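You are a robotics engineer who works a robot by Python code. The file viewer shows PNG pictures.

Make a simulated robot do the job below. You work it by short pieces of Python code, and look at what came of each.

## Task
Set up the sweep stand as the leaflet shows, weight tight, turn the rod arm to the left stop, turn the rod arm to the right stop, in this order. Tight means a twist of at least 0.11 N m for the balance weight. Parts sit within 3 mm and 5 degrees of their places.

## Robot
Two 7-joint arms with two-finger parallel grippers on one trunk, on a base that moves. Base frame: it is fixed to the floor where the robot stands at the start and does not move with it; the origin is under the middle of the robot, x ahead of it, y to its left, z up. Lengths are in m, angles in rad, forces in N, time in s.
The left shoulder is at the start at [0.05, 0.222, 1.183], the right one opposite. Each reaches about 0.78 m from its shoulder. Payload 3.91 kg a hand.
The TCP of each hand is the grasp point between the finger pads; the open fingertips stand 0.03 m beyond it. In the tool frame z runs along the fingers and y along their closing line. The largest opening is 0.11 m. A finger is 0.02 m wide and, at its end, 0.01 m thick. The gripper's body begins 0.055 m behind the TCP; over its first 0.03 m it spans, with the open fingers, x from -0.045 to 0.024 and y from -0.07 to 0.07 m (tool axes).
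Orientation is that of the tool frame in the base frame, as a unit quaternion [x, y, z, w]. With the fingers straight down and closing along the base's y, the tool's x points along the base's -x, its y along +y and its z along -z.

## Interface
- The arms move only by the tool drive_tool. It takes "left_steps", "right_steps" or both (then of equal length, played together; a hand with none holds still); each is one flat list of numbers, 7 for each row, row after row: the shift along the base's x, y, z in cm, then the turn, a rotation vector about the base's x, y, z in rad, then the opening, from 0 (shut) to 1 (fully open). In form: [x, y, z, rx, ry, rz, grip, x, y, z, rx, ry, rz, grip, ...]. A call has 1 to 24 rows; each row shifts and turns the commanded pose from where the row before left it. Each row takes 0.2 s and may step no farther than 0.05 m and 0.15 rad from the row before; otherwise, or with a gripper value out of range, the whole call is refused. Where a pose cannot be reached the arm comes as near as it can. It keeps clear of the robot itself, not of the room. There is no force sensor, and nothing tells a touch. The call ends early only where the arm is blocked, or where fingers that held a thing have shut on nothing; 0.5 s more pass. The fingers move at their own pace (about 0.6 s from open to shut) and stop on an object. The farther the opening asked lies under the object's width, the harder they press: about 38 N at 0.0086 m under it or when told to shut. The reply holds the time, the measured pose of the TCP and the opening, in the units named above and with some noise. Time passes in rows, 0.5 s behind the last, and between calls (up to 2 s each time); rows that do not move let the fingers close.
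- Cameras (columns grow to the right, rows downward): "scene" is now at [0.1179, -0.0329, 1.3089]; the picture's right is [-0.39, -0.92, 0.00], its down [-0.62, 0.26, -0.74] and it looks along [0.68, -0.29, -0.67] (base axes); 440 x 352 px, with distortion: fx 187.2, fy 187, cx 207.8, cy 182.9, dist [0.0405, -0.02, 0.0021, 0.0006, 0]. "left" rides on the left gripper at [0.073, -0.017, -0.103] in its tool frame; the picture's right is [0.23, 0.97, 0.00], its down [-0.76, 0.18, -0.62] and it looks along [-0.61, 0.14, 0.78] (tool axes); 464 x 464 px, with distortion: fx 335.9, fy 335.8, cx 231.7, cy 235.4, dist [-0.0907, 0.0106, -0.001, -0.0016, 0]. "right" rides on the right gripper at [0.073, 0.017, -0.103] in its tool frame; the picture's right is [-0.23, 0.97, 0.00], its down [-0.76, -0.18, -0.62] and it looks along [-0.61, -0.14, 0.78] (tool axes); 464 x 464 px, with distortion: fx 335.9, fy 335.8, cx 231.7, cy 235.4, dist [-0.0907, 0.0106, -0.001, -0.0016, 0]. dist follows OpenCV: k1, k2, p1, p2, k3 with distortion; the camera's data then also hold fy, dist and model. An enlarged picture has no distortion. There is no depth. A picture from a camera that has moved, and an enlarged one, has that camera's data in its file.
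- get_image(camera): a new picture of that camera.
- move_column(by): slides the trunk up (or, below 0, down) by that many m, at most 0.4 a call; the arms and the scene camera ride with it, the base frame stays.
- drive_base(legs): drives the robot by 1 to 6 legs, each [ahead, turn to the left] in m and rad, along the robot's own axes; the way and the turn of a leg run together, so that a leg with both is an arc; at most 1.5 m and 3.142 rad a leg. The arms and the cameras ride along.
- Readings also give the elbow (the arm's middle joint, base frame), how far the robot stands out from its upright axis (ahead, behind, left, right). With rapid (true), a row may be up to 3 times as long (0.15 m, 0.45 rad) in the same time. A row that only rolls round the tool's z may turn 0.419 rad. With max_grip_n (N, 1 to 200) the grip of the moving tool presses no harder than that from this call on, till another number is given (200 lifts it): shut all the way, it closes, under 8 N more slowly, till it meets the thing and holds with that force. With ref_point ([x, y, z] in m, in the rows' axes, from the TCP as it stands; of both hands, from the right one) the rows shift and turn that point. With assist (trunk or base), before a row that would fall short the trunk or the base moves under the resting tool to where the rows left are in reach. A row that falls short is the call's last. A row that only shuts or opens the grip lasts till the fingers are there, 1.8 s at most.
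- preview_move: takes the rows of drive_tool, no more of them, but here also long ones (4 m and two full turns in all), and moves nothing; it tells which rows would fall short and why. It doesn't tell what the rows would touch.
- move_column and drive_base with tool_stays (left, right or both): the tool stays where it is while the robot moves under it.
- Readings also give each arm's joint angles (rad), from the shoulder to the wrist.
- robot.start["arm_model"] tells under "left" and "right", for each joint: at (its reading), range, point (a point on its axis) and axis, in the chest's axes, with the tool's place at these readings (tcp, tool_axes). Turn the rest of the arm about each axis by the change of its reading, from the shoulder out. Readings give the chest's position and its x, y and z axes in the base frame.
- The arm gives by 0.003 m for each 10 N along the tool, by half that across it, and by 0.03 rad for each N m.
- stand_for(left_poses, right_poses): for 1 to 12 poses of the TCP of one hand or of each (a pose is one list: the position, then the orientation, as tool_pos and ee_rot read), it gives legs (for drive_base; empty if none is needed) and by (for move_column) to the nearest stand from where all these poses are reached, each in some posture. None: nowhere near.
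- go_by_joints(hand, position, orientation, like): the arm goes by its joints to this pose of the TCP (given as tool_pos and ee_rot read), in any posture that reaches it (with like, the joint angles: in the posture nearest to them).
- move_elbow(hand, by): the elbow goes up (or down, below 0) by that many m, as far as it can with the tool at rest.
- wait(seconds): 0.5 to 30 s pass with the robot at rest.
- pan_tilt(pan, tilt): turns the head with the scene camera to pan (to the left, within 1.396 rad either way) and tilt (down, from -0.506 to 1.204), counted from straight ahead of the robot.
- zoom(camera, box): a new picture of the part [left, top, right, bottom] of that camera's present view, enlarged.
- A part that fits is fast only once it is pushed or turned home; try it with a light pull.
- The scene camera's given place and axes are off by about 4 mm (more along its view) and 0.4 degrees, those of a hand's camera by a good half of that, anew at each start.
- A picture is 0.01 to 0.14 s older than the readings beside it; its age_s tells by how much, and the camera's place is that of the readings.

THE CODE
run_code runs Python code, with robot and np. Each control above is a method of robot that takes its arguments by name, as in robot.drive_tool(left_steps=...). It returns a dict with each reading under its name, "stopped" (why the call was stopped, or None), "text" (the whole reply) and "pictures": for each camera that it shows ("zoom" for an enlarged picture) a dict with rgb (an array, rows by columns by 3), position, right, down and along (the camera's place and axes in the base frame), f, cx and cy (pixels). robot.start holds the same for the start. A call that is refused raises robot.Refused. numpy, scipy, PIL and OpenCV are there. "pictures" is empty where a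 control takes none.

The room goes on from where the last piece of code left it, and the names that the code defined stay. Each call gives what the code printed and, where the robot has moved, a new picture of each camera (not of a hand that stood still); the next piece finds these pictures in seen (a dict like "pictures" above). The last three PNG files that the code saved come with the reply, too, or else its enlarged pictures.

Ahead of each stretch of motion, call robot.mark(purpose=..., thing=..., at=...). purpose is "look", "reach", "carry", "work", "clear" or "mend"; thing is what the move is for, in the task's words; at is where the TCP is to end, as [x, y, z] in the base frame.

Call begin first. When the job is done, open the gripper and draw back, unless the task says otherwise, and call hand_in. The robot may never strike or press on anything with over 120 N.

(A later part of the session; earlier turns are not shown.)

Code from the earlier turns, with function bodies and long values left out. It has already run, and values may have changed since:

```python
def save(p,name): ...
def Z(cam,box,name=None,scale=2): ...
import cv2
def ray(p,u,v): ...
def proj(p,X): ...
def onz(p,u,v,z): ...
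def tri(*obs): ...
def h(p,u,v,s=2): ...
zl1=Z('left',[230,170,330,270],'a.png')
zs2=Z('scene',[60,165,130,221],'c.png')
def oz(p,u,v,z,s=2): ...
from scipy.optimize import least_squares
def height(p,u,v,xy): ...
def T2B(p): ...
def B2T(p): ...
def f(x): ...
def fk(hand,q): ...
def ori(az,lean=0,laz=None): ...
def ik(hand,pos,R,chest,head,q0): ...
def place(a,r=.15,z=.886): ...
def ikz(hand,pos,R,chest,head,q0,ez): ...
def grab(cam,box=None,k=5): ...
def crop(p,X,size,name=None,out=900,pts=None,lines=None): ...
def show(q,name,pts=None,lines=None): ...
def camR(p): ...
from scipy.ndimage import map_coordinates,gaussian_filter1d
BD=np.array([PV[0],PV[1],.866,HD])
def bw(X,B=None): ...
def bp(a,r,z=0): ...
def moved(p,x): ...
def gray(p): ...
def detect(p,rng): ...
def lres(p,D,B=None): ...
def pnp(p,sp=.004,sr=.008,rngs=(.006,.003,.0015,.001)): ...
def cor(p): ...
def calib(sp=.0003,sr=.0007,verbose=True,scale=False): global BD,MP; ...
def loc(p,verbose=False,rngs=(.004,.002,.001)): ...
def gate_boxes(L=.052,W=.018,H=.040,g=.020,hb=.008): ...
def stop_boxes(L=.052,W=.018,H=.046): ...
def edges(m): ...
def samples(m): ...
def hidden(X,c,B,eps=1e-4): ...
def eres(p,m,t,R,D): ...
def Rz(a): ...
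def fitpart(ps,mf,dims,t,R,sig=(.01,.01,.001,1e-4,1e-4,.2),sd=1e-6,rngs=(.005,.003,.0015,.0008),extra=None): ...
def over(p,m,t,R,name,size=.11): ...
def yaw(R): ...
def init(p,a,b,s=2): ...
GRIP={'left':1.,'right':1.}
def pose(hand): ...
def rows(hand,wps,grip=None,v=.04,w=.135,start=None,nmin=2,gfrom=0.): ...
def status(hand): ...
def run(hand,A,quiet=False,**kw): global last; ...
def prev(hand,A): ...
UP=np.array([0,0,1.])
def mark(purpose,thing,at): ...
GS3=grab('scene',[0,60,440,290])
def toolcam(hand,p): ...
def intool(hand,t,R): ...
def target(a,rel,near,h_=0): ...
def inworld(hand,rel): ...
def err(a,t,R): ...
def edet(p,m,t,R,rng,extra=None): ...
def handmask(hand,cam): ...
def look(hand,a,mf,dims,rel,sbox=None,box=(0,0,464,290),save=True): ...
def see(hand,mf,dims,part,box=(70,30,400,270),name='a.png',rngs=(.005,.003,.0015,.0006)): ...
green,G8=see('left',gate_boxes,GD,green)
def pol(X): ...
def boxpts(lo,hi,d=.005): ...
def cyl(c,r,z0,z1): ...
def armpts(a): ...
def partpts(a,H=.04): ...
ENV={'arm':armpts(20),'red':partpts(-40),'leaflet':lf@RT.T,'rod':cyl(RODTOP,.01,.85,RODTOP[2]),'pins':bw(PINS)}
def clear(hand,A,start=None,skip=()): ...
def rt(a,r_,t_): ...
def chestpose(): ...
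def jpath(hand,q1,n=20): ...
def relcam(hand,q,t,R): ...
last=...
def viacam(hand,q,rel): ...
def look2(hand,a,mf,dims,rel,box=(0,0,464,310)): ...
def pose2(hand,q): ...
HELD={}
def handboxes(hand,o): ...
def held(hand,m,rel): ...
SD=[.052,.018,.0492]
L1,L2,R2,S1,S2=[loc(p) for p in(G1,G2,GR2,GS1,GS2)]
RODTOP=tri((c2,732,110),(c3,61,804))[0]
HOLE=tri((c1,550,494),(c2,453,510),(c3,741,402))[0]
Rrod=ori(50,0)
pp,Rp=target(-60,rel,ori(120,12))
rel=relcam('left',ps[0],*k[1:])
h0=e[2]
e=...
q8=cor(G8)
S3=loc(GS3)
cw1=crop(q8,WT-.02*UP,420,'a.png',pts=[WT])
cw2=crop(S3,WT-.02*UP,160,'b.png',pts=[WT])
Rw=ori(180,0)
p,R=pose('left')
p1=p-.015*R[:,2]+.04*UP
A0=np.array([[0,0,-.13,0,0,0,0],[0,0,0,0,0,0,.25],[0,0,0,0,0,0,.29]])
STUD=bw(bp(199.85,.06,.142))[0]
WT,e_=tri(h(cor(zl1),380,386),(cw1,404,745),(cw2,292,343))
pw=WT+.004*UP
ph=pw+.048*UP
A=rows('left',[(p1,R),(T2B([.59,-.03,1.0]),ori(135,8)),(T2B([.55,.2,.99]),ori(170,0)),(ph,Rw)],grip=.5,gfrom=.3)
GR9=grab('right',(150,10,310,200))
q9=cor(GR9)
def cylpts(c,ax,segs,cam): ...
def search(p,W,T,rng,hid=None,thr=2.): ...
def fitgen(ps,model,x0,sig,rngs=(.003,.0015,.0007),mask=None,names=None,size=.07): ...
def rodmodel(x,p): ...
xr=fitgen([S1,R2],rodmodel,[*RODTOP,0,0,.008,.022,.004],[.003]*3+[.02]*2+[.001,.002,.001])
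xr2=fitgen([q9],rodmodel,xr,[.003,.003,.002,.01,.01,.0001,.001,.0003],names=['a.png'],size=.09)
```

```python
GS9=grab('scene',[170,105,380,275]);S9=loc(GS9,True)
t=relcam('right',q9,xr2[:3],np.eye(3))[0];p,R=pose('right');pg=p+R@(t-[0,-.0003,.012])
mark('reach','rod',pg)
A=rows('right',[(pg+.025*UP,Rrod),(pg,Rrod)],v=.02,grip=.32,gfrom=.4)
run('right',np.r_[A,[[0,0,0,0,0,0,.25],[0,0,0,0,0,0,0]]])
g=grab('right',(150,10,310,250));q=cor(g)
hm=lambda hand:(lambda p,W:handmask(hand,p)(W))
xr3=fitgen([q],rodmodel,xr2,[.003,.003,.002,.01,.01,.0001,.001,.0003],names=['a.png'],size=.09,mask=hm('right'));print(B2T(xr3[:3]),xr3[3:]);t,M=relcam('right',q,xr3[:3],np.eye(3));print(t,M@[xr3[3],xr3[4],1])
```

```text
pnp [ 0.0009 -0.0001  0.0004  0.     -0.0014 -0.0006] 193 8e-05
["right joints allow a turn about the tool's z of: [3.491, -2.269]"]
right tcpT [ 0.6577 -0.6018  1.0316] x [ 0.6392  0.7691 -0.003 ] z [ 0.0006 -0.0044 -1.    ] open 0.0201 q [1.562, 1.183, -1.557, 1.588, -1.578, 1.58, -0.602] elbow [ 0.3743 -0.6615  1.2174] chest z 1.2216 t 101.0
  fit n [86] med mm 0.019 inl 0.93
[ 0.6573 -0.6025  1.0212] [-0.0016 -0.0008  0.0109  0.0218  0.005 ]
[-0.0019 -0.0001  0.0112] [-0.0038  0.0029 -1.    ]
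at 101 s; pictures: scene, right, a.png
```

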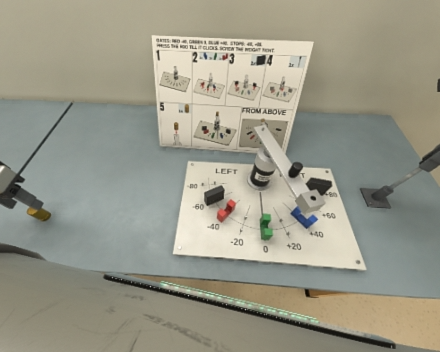

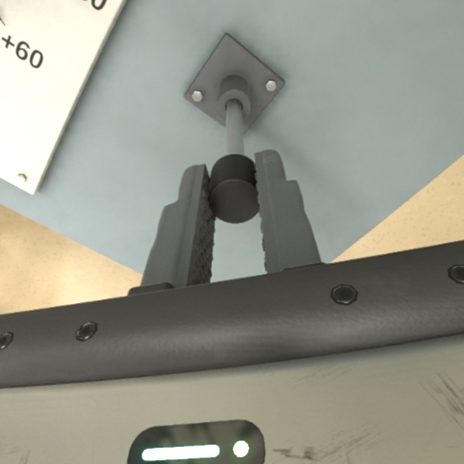

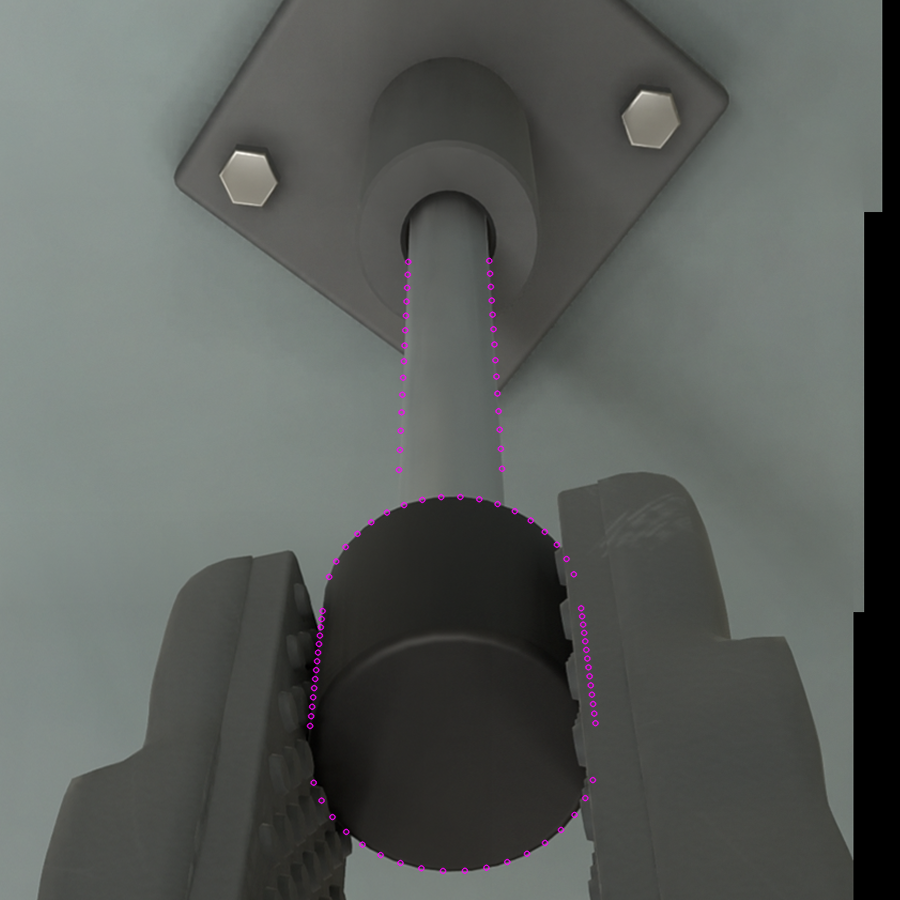

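```python
trod=t.copy();p,R=pose('right');ph=HOLE-Rrod@(trod*[1,1,0])+.194*UP;pend=HOLE-Rrod@(trod*[1,1,0])+.033*UP
A1=np.array([[0,0,z,0,0,0,0] for z in(.8,1.6,2.0,2.2)])
A=np.r_[A1,rows('right',[(p+T2B([-.02,.04,.125]),Rrod),(ph+T2B([.02,-.07,.005]),Rrod),(ph,Rrod)],start=(p+.066*UP,R),v=.035)];prev('right',A)
mark('carry','rod',pend);run('right',A)
GR10=grab('right',(0,0,464,290));GR10['r']=last;R10=loc(GR10,True);GS10=grab('scene',[170,105,440,275]);S10=loc(GS10,True)
ca=crop(R10,HOLE+.01*UP,400,'a.png',pts=[HOLE]);cb=crop(S10,HOLE+.01*UP,220,'b.png',pts=[HOLE])
```

```text
every row is in reach
["right joints allow a turn about the tool's z of: [3.142, -3.491]"]
right tcpT [ 0.5503 -0.3318  1.2136] x [0.647  0.7625 0.0049] z [ 0.001   0.0056 -1.    ] open 0.0201 q [2.108, 0.778, -1.494, 2.096, -1.0, 1.752, 0.391] elbow [ 0.4452 -0.5935  1.3399] chest z 1.2208 t 104.5
pnp [-0.0002 -0.0006 -0.0004  0.0009 -0.0001  0.0018] 101 0.0001
pnp [ 0.0006 -0.0006  0.0006 -0.0006 -0.0011 -0.001 ] 192 9e-05
at 104 s; pictures: scene, right, a.png, b.png
```

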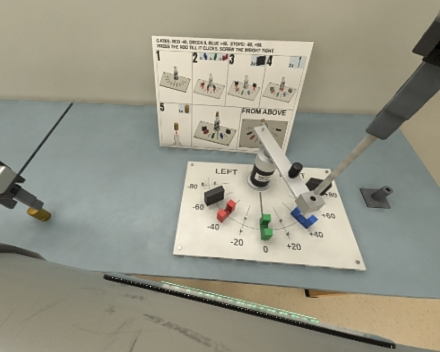

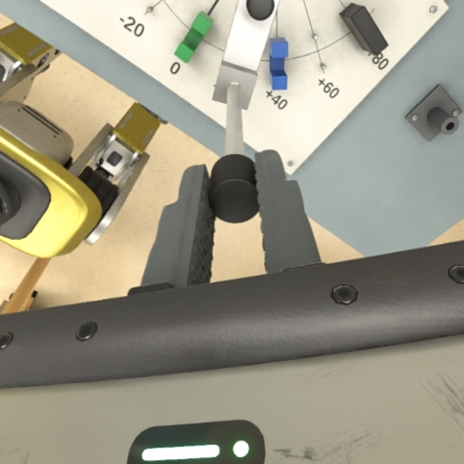

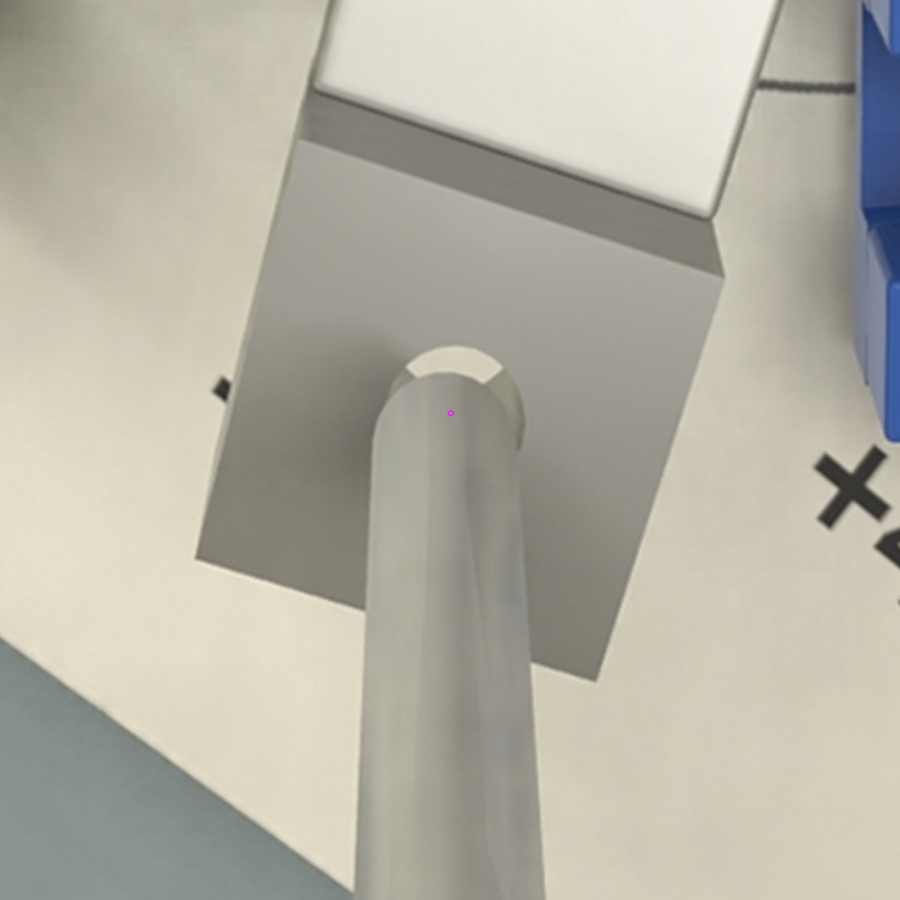

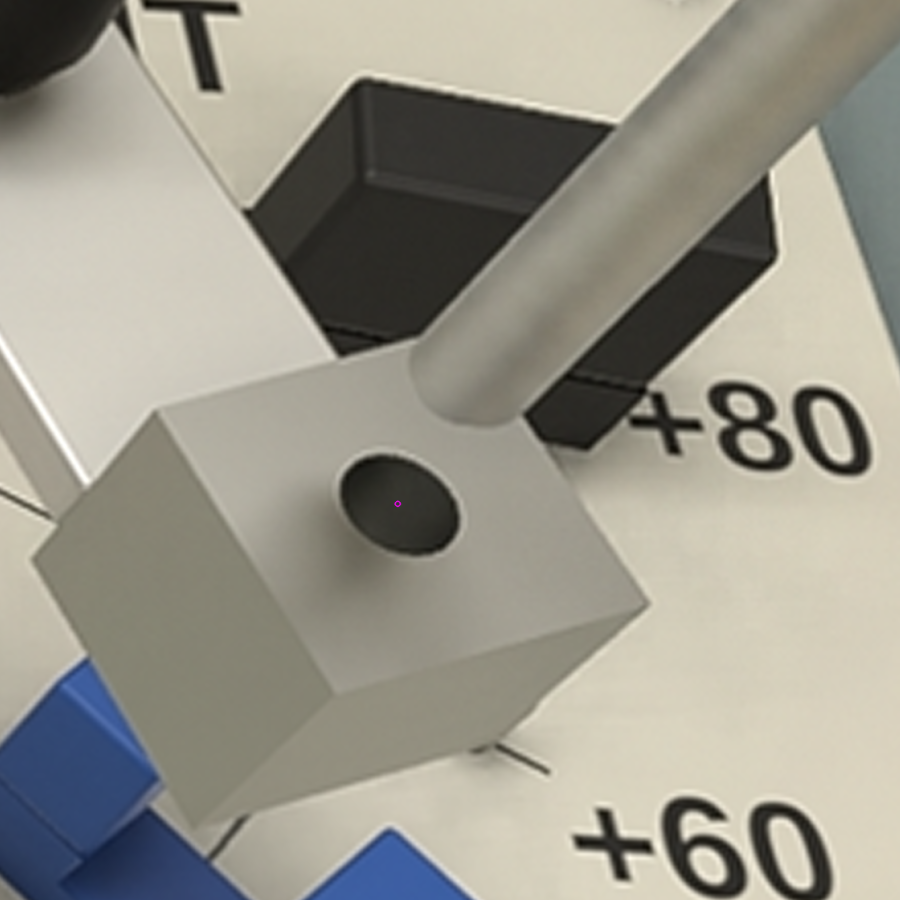

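```python
def blockmodel(x,p):
    R=Rz(x[3]);X=[];T=[];s=x[4]
    for k_ in range(4):
        Q=R@Rz(k_*np.pi/2)
        for t in np.linspace(-.85,.85,12): X.append(x[:3]+Q@[s,t*s,0]);T.append(Q[:,1])
    return np.array(X),np.array(T)
def tipmodel(x,p): return cylpts(x[:3],np.array([x[3],x[4],1]),[(x[5],0,.03,1,0),(x[5],.03,.115,0,0)],p['position'])
def shift(p,d): q=dict(p);q['position']=p['position']+d;return q
def rodmask(tip):
    def m(p,W):
        d=p['position']-W;t=((tip[:2]-W[:,:2])*d[:,:2]).sum(1)/(d[:,:2]**2).sum(1);C=W+t[:,None]*d
        return (np.linalg.norm(C[:,:2]-tip[:2],axis=1)<.0062)&(t>0)&(C[:,2]>tip[2]-.01)
    return m
def rodlook(ps,tip0):
    out=[]
    for p in ps:
        xb=fitgen([p],blockmodel,[*HOLE,BD[3]+np.radians(19.85),.015],[.003,.003,1e-5,.02,.0005],mask=rodmask(tip0),rngs=(.002,.001,.0005));print('  block',(xb[:3]-HOLE)*1000,np.degrees(xb[3]-BD[3]),xb[4]);out.append(shift(p,HOLE-xb[:3]))
    x=fitgen(out,tipmodel,[*tip0,0,0,.005],[.003,.003,.006,.02,.02,.0002],names=['a.png','b.png'],size=.13,rngs=(.003,.0015,.0007,.0005));print('tip-hole mm',B2T(x[:3]-HOLE)*1000,'tilt',x[3:])
    return x
xt=rodlook([R10,S10],HOLE+.017*UP)
def holemodel(x,p):
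    a=np.linspace(0,2*np.pi,40,endpoint=False);return x[:3]+x[3]*np.c_[np.cos(a),np.sin(a),0*a],np.c_[-np.sin(a),np.cos(a),0*a]
for p in(S10,R2,L1):
    x=fitgen([p],holemodel,[*HOLE,.0052],[.003,.003,1e-5,.001],rngs=(.002,.001,.0005));print((x[:3]-HOLE)*1000,x[3]*1000)
```

```text
fit n [28] med mm 0.015 inl 0.89
  block [-0.522   1.0477  0.    ] 19.990862862242277 0.015009496050313624
  fit n [35] med mm 0.004 inl 1.0
  block [-0.1429  0.9004 -0.    ] 20.15637672697223 0.015020706219620874
  fit n [70, 39] med mm 0.049 inl 0.94
tip-hole mm [ 1.1086 -0.0246 11.9597] tilt [ 0.02   -0.0012  0.0051]
  fit n [40] med mm 0.002 inl 1.0
[-0.1664 -0.0925 -0.    ] 5.123395008017953
  fit n [40] med mm 0.005 inl 1.0
[-0.0162  0.075   0.    ] 5.188812726947745
  fit n [40] med mm 0.012 inl 1.0
[ 0.1363 -0.1514  0.    ] 5.17928114215632
at 104 s; pictures: a.png, b.png
```

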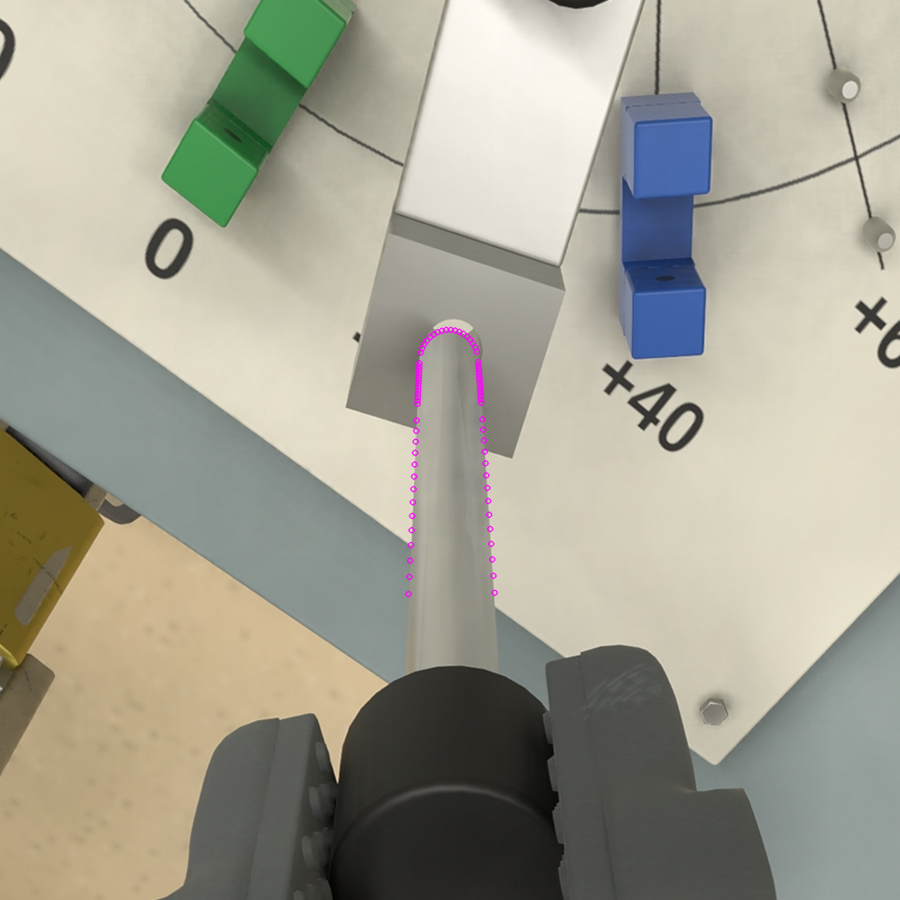

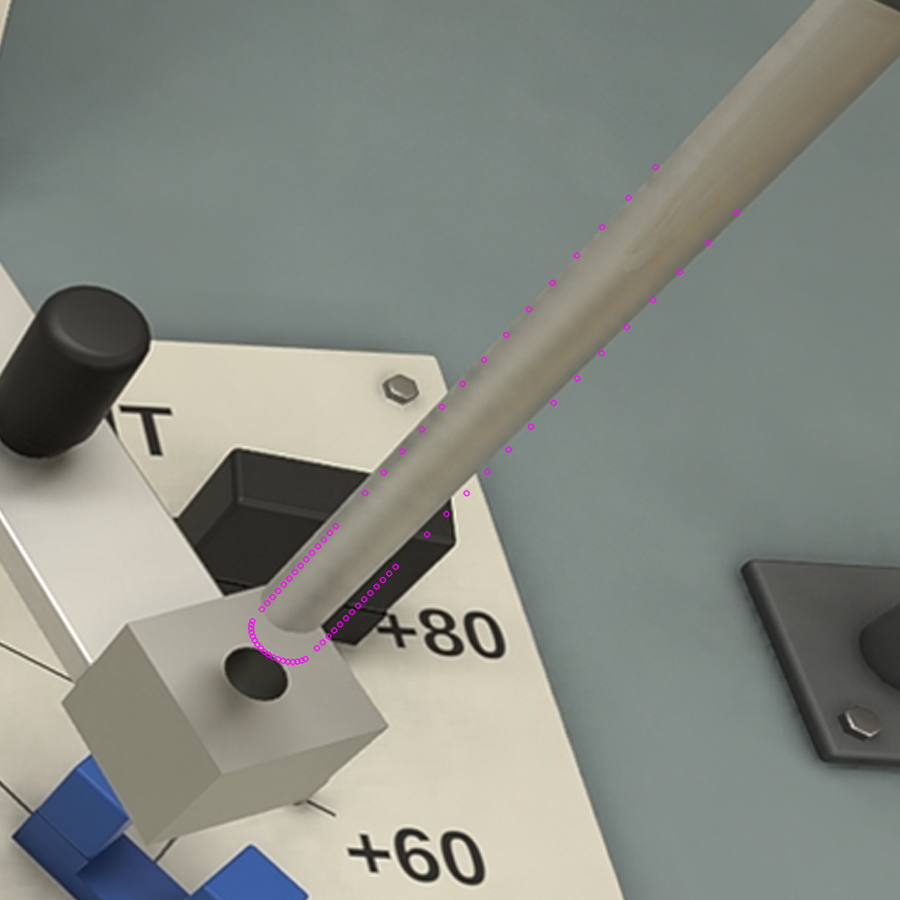

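```python
for p,uvs in((ca,[(300,140),(724,277),(597,682),(196,558)]),(cb,[(158,410),(331,695),(649,603)])):
    print([ (Rz(BD[3]+np.radians(200)).T@(onz(p,*uv,HOLE[2])-HOLE))[:2]*1000 for uv in uvs])
tip0,e_=tri((ca,446,444),(cb,469,373));print(B2T(tip0-HOLE)*1000,e_)
xt=fitgen([R10,S10],tipmodel,[*tip0,0,0,.005],[.003,.003,.006,.02,.02,.0002],names=['a.png','b.png'],size=.13,rngs=(.0015,.0007,.0005));print('tip-hole mm',B2T(xt[:3]-HOLE)*1000,'tilt',xt[3:])
```

```text
[array([-14.4262, -15.5056]), array([-14.5392,  16.3394]), array([15.5026, 16.4917]), array([ 15.4238, -15.4943])]
[array([-14.5842, -15.715 ]), array([ 15.142 , -16.3287]), array([15.0092, 15.9464])]
[ 2.2256  2.0669 19.3837] [0.00018841247047837964, 0.00018841247047821205]
  fit n [62, 73] med mm 0.049 inl 0.96
tip-hole mm [ 2.2479  2.0861 18.8004] tilt [-0.0018 -0.0066  0.005 ]
at 104 s; pictures: a.png, b.png
```

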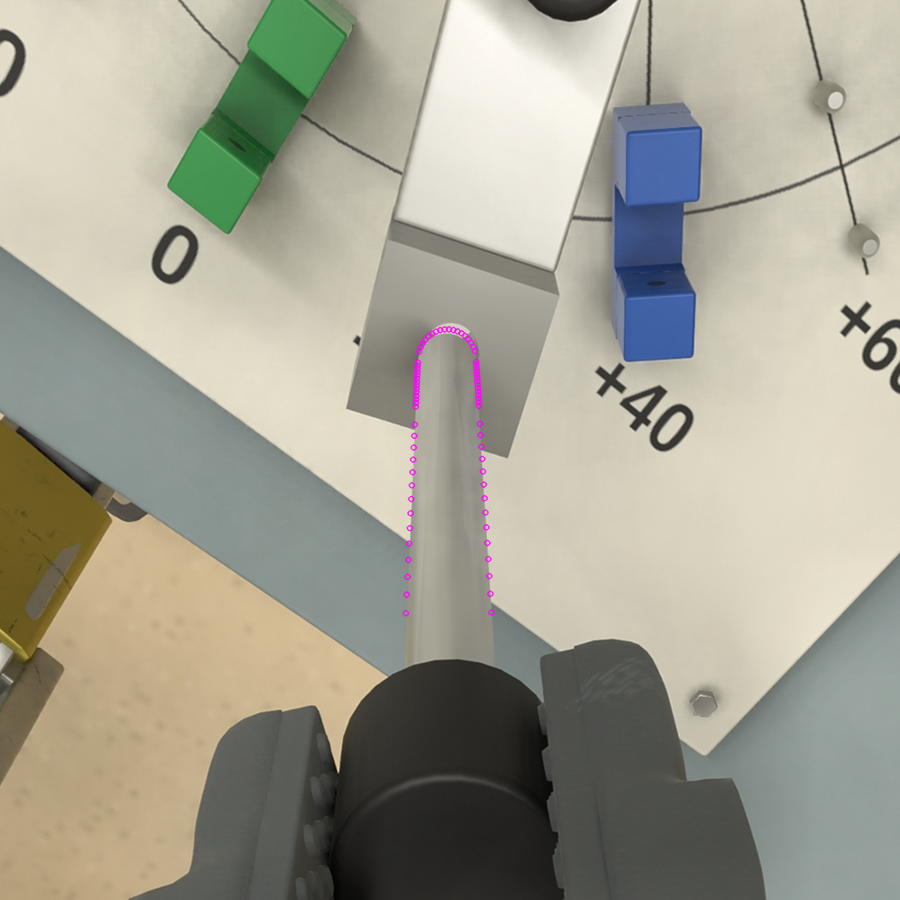

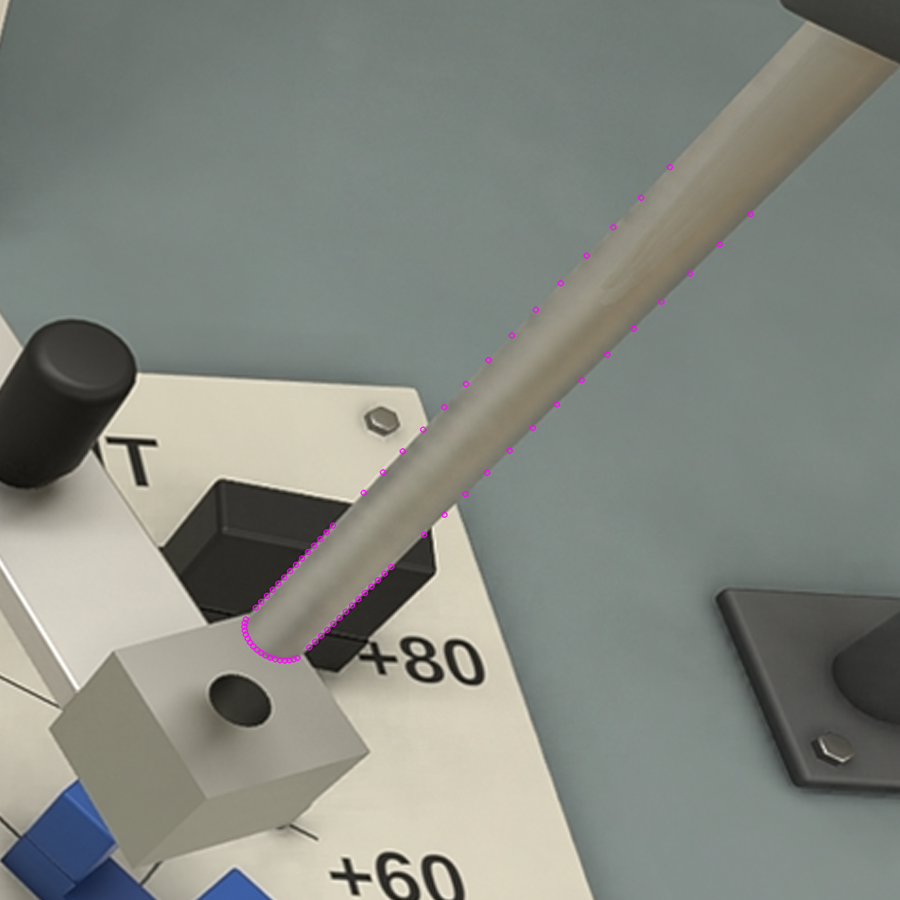

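```python
def blockmodel(x,p):
    R=Rz(x[3]);X=[];T=[]
    for k_ in range(4):
        Q=R@Rz(k_*np.pi/2);s=x[4]+(.001 if k_%2 else 0)
        for t in np.linspace(-.85,.85,12): X.append(x[:3]+Q@[s,t*.015,0]);T.append(Q[:,1])
    return np.array(X),np.array(T)
def rodlook(ps,tip0,tilt=(0,0)):
    out=[]
    for p in ps:
        xb=fitgen([p],blockmodel,[*HOLE,BD[3]+np.radians(20),.015],[.003,.003,1e-5,.02,.0003],mask=rodmask(tip0),rngs=(.0015,.001,.0005));print('  block',(xb[:3]-HOLE)*1000,np.degrees(xb[3]-BD[3]),xb[4]);out.append(shift(p,HOLE-xb[:3]))
    x=fitgen(out,tipmodel,[*tip0,*tilt,.005],[.003,.003,.003,.01,.01,.0002],names=['a.png','b.png'],size=.13,rngs=(.0015,.0015,.0007,.0005));print('tip-hole mm',B2T(x[:3]-HOLE)*1000,'tilt',x[3:])
    return x
xt=rodlook([R10,S10],xt[:3],xt[3:5])
e=xt[:3]-HOLE;ww=np.cross([xt[3],xt[4],1],UP);print(ww)
mark('carry','rod',pend)
run('right',[[-e[0]*60,-e[1]*60,-.5,*(ww*.6),0],[-e[0]*40,-e[1]*40,-.4,*(ww*.4),0],[0,0,-.2,0,0,0,0]],ref_point=[0,0,-.176])
R11=loc(grab('right',(60,0,464,200)),True);S11=loc(grab('scene',[170,105,440,275]),True)
xt=rodlook([R11,S11],HOLE+(e[2]-.011)*UP)
```

```text
fit n [41] med mm 0.017 inl 0.8
  block [-0.51   -0.3918  0.    ] 19.934802441802717 0.015036143526503789
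  fit n [41] med mm 0.001 inl 1.0
  block [-0.1162 -0.1206  0.    ] 20.085319813739982 0.015015349745362738
  fit n [71, 73] med mm 0.017 inl 0.97
tip-hole mm [ 2.1637  2.3584 19.0706] tilt [-0.0009 -0.0075  0.005 ]
[-0.0075  0.0009  0.    ]
["right joints allow a turn about the tool's z of: [3.142, -3.491]"]
right tcpT [ 0.5463 -0.3327  1.202 ] x [ 0.647   0.7625 -0.003 ] z [ 0.0006 -0.0044 -1.    ] open 0.0201 q [2.093, 0.787, -1.503, 2.129, -1.021, 1.738, 0.403] elbow [ 0.4463 -0.5983  1.3356] chest z 1.2208 t 105.5
pnp [-0.0004 -0.0001 -0.001   0.0003  0.0009 -0.0011] 92 0.0001
pnp [ 0.0006 -0.0004  0.0004 -0.0004 -0.0012 -0.001 ] 193 9e-05
  fit n [40] med mm 0.02 inl 0.82
  block [-0.4773 -0.0148  0.    ] 19.99120507503389 0.015269170623598062
  fit n [36] med mm 0.002 inl 1.0
  block [-0.1005 -0.1343  0.    ] 20.191597462771757 0.015020417572413743
  fit n [70, 74] med mm 0.019 inl 1.0
tip-hole mm [-0.2047 -0.4674  8.337 ] tilt [ 0.0011 -0.0003  0.005 ]
at 106 s; pictures: scene, right, a.png, b.png
```

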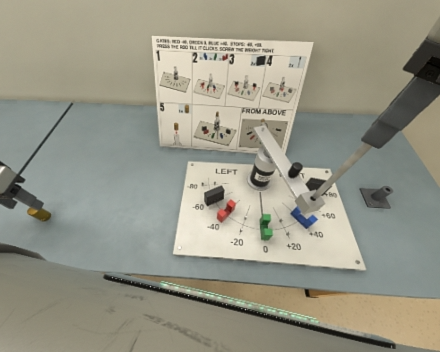

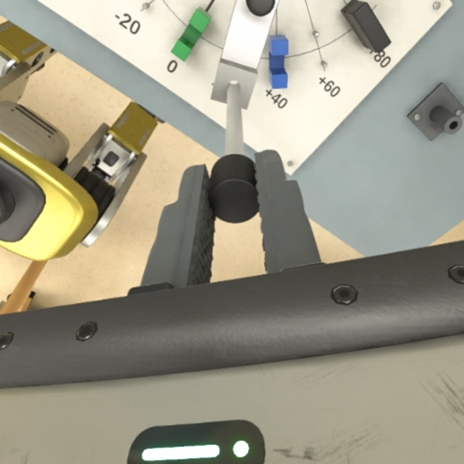

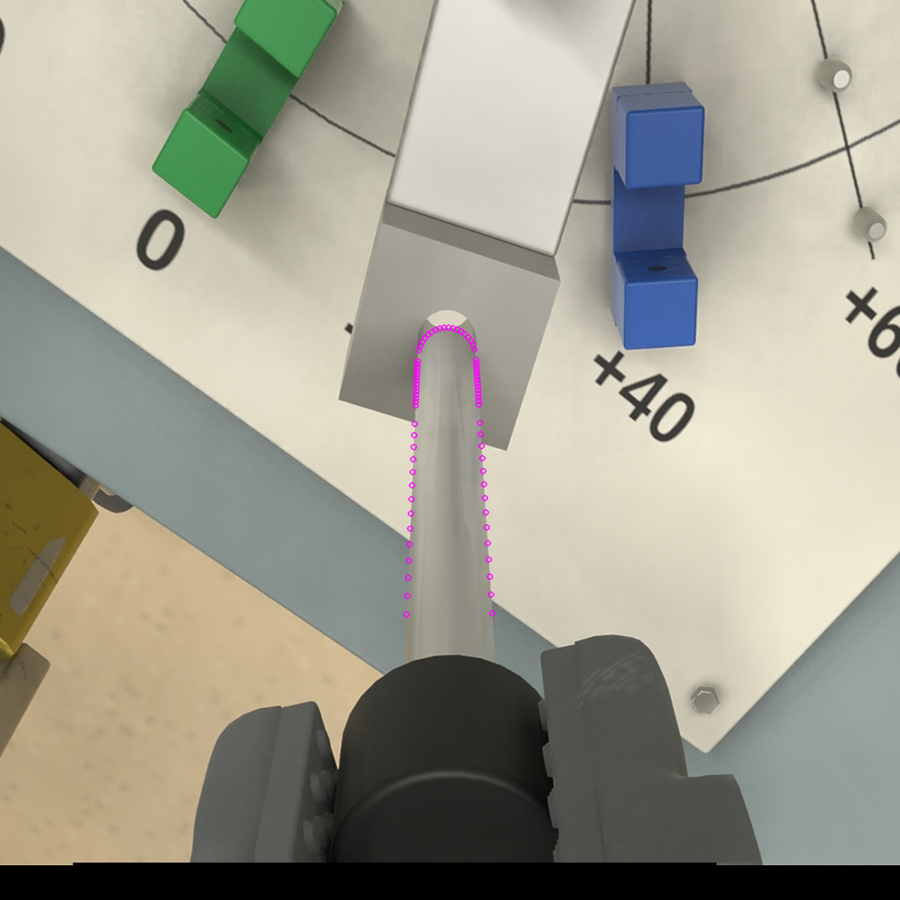

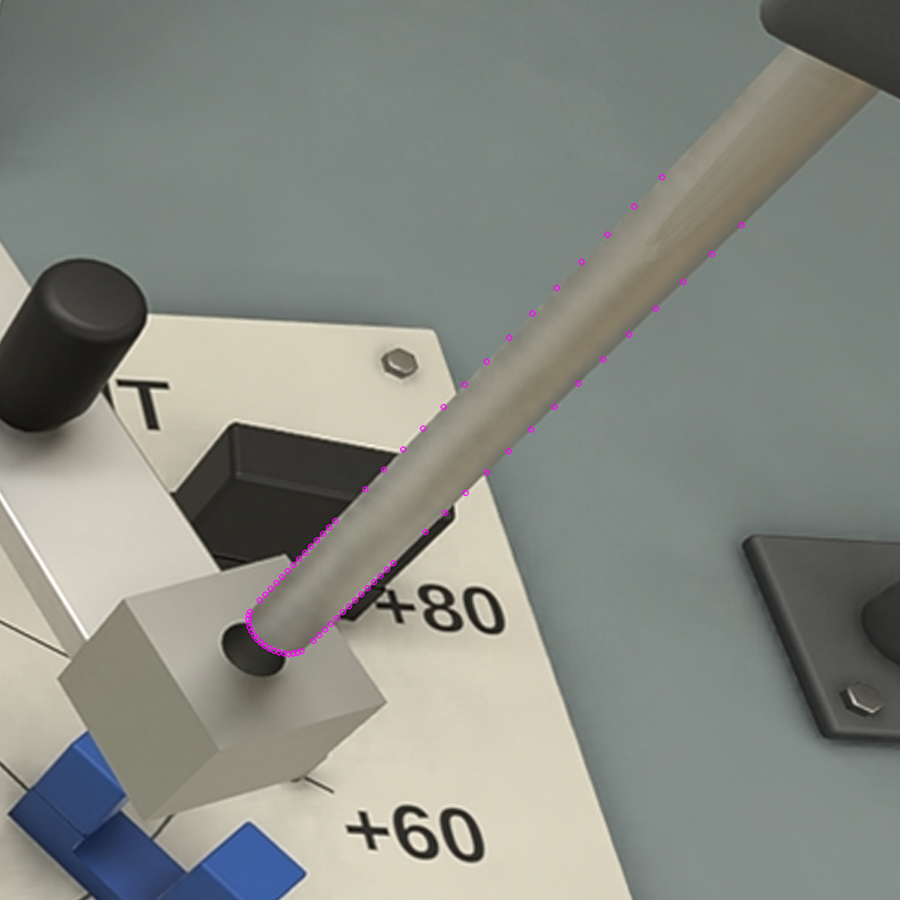

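```python
e=xt[:3]-HOLE;z0=pose2('right',R11)[0][2]
mark('carry','rod',pend)
run('right',[[-e[0]*100,-e[1]*100,-.3,0,0,0,0],[0,0,-.35,0,0,0,0],[0,0,-.3,0,0,0,0],[0,0,-.3,0,0,0,0]])
R12=loc(grab('right',(60,0,464,250)),True);S12=loc(grab('scene',[170,105,440,275]),True)
print('went down',z0-pose2('right',R12)[0][2]);crop(R12,HOLE+.05*UP,1100,'a.png');crop(S12,HOLE,220,'b.png');
```

```text
["right joints allow a turn about the tool's z of: [3.142, -3.491]"]
right tcpT [ 0.5477 -0.3336  1.1902] x [ 0.647   0.7625 -0.003 ] z [ 0.0006 -0.0044 -1.    ] open 0.0201 q [2.068, 0.794, -1.515, 2.154, -1.049, 1.716, 0.41] elbow [ 0.447  -0.6002  1.3294] chest z 1.2208 t 106.6
pnp [-0.0013 -0.0005 -0.0007  0.0008 -0.0011  0.0008] 94 9e-05
pnp [ 0.0006 -0.0004  0.0004 -0.0004 -0.0011 -0.0009] 193 9e-05
went down 0.012686136338878606
at 107 s; pictures: scene, right, a.png, b.png
```

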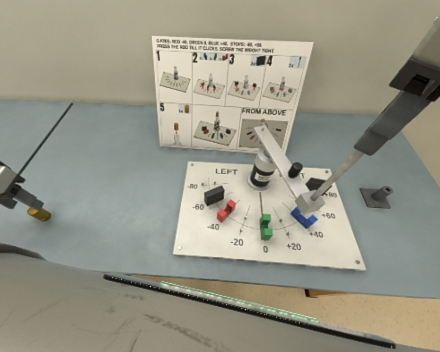

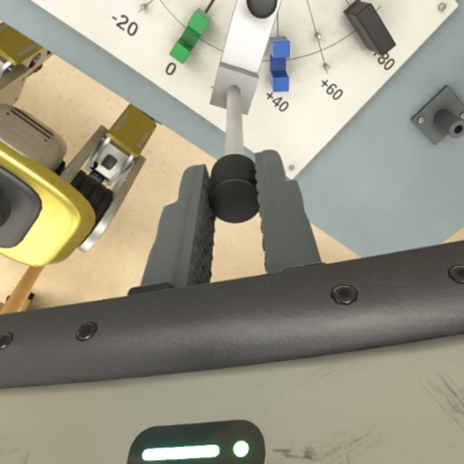

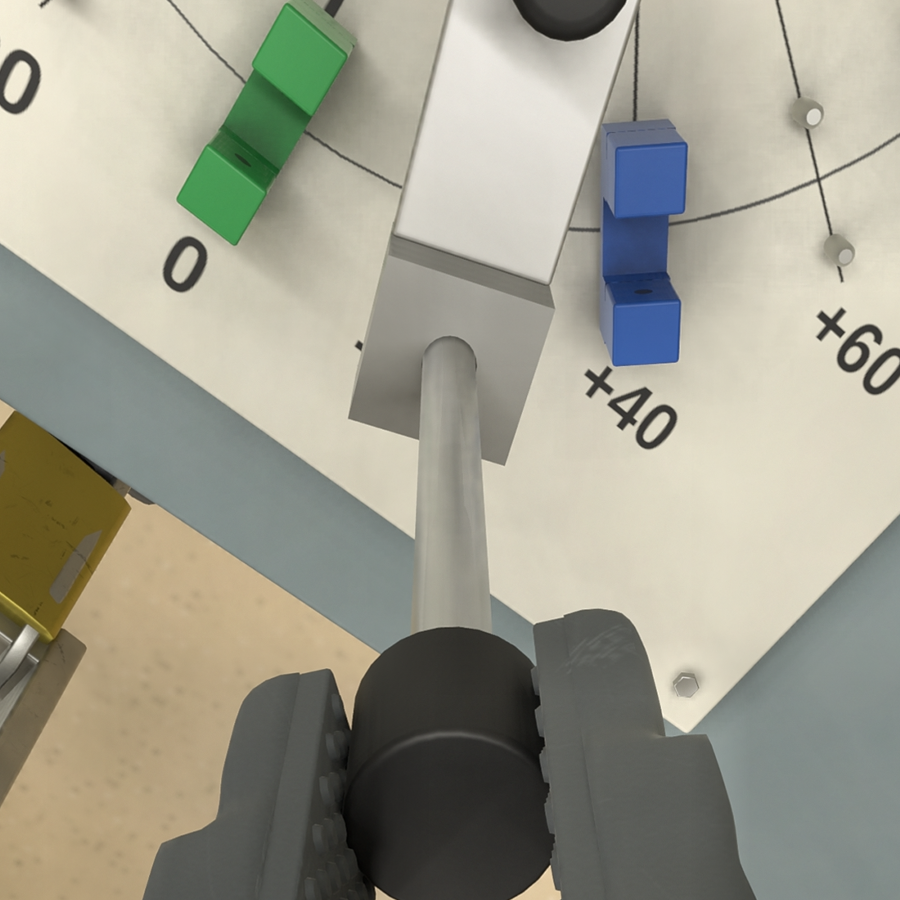

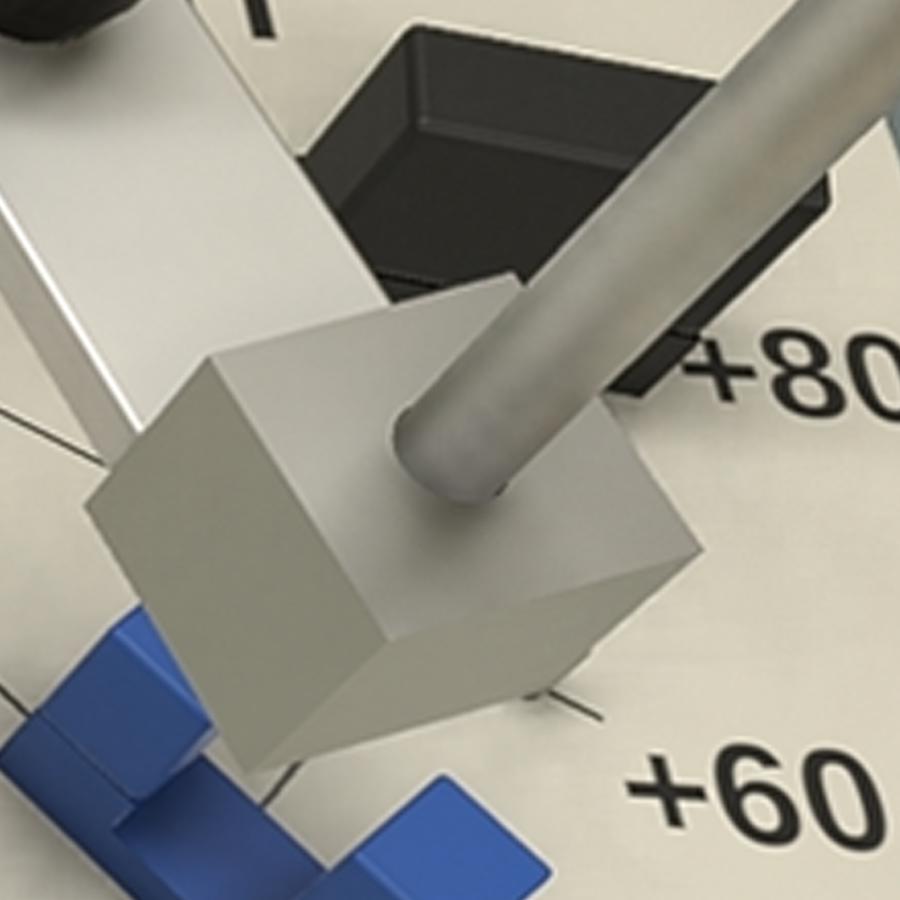

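```python
z0=pose2('right',R12)[0][2];print(z0)
mark('carry','rod',pend)
run('right',[[0,0,-z,0,0,0,0] for z in(.5,.8,1,1,1,1)])
if abs(z0-.053-last['right_tool_pos'][2])<.003:
    run('right',[[0,0,-z,0,0,0,0] for z in(1,1.3,1.3,1.3,1.2,.9,.5)])
def rodsee():
    r_=loc(grab('right',(0,0,464,260)),True);s_=loc(grab('scene',[170,105,440,275]),True)
    P,Q=pose2('right',r_);x=fitgen([r_],lambda x,p:cylpts(x[:3],UP,[(.011,-.0218,-.0003,1,1)],p['position']),P+Q@trod,[.002,.002,.002],mask=hm('right'),rngs=(.002,.001,.0005))
    print('tcp z',P[2],'head gap mm',B2T(x-HOLE)*1000-[0,0,22],'head in tool',Q.T@(x-P))
    crop(r_,HOLE+.01*UP,900,'a.png');crop(s_,HOLE-.04*UP,450,'b.png');return r_,s_,P
R13,S13,P13=rodsee();print('lag',P13[2]-(z0-.128))
```

```text
1.1900167006175368
["right joints allow a turn about the tool's z of: [2.967, -3.491]"]
right tcpT [ 0.5475 -0.3324  1.137 ] x [ 0.6488  0.7609 -0.003 ] z [ 0.0006 -0.0044 -1.    ] open 0.0201 q [1.963, 0.813, -1.578, 2.244, -1.187, 1.621, 0.443] elbow [ 0.4552 -0.6026  1.3053] chest z 1.2208 t 108.1
["right joints allow a turn about the tool's z of: [2.793, -3.491]"]
right tcpT [ 0.5483 -0.3331  1.0629] x [ 0.647   0.7625 -0.003 ] z [ 0.0006 -0.0044 -1.    ] open 0.0201 q [1.826, 0.824, -1.719, 2.314, -1.417, 1.489, 0.473] elbow [ 0.4625 -0.6051  1.2747] chest z 1.2204 t 110.0
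pnp [-0.0008 -0.0002 -0.0006 -0.0003 -0.0019  0.0002] 88 8e-05
pnp [ 0.0005 -0.0003  0.0003 -0.0005 -0.001  -0.0009] 190 9e-05
  fit n [43] med mm 0.022 inl 0.98
tcp z 1.0620735749435406 head gap mm [-0.0669 -1.1468  9.568 ] head in tool [-0.002  -0.0002  0.0115]
lag 5.68743260038751e-05
at 110 s; pictures: scene, right, a.png, b.png
```

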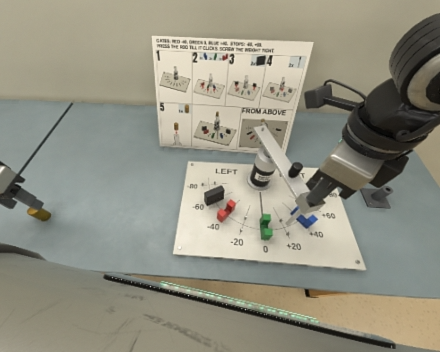

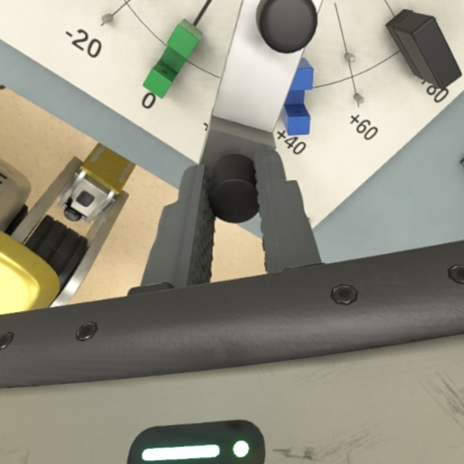

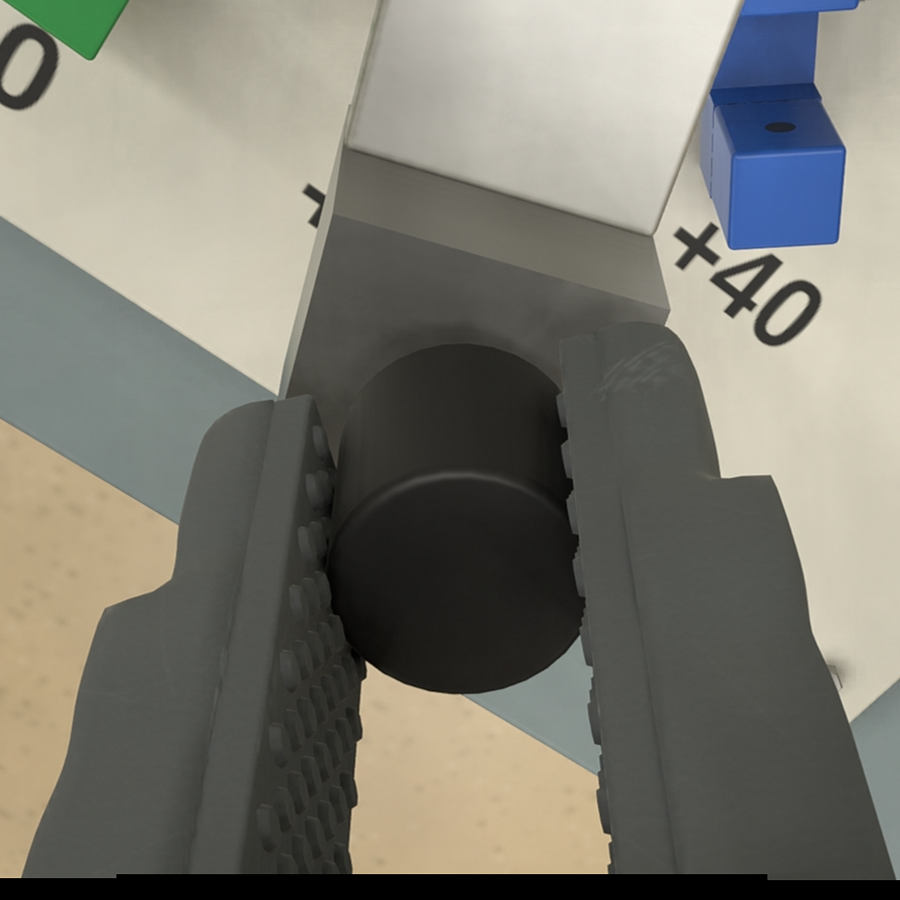

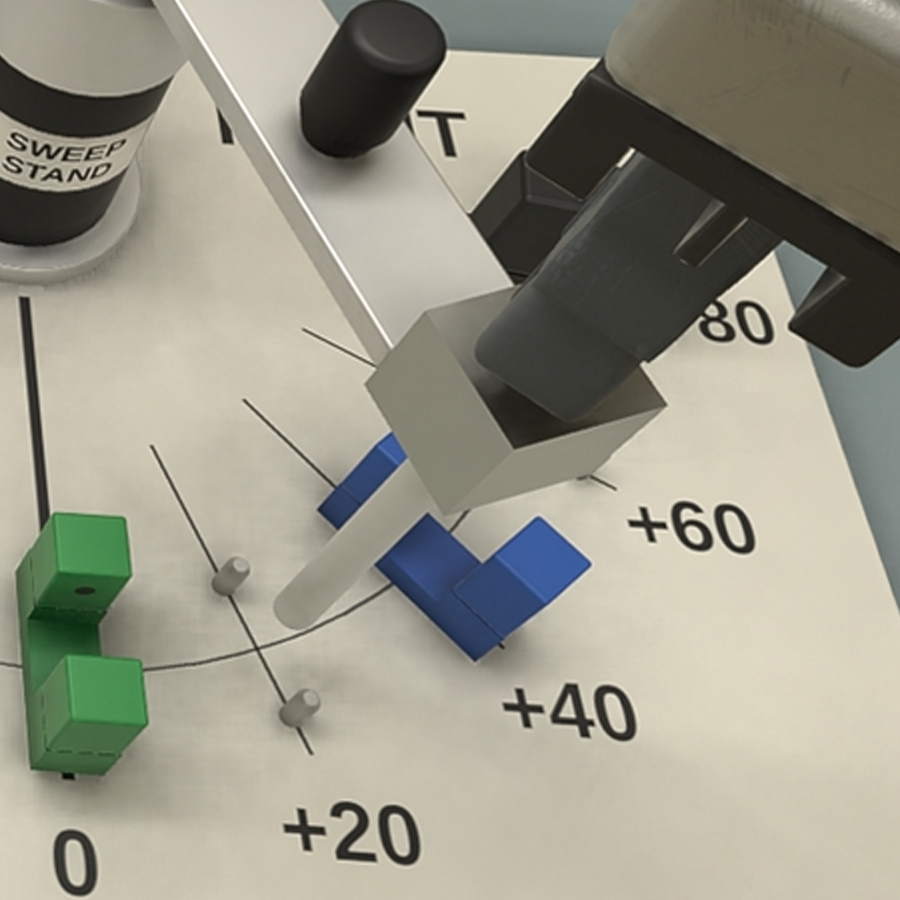

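```python
mark('work','rod',pend)
run('right',[[0,0,-z,0,0,0,0] for z in(.35,.35,.3,.25,.2)])
R14,S14,P14=rodsee();print('lag',P14[2]-(P13[2]-.0145))
```

```text
["right joints allow a turn about the tool's z of: [2.443, -3.491]"]
right tcpT [ 0.5465 -0.3328  1.0528] x [ 0.6488  0.7609 -0.0011] z [ 0.0022 -0.0033 -1.    ] open 0.0201 q [1.801, 0.822, -1.733, 2.318, -1.452, 1.475, 0.48] elbow [ 0.4668 -0.6074  1.2668] chest z 1.2206 t 111.2
pnp [-0.0004 -0.0004  0.0001 -0.0004 -0.0003 -0.0004] 88 7e-05
pnp [ 0.0006 -0.0004  0.0004 -0.0005 -0.001  -0.0009] 188 9e-05
  fit n [45] med mm 0.021 inl 0.96
tcp z 1.052107243292945 head gap mm [ 0.0541 -0.808  -0.4732] head in tool [-0.002  -0.0002  0.0116]
lag 0.004533668349404385
at 111 s; pictures: scene, right, a.png, b.png
```

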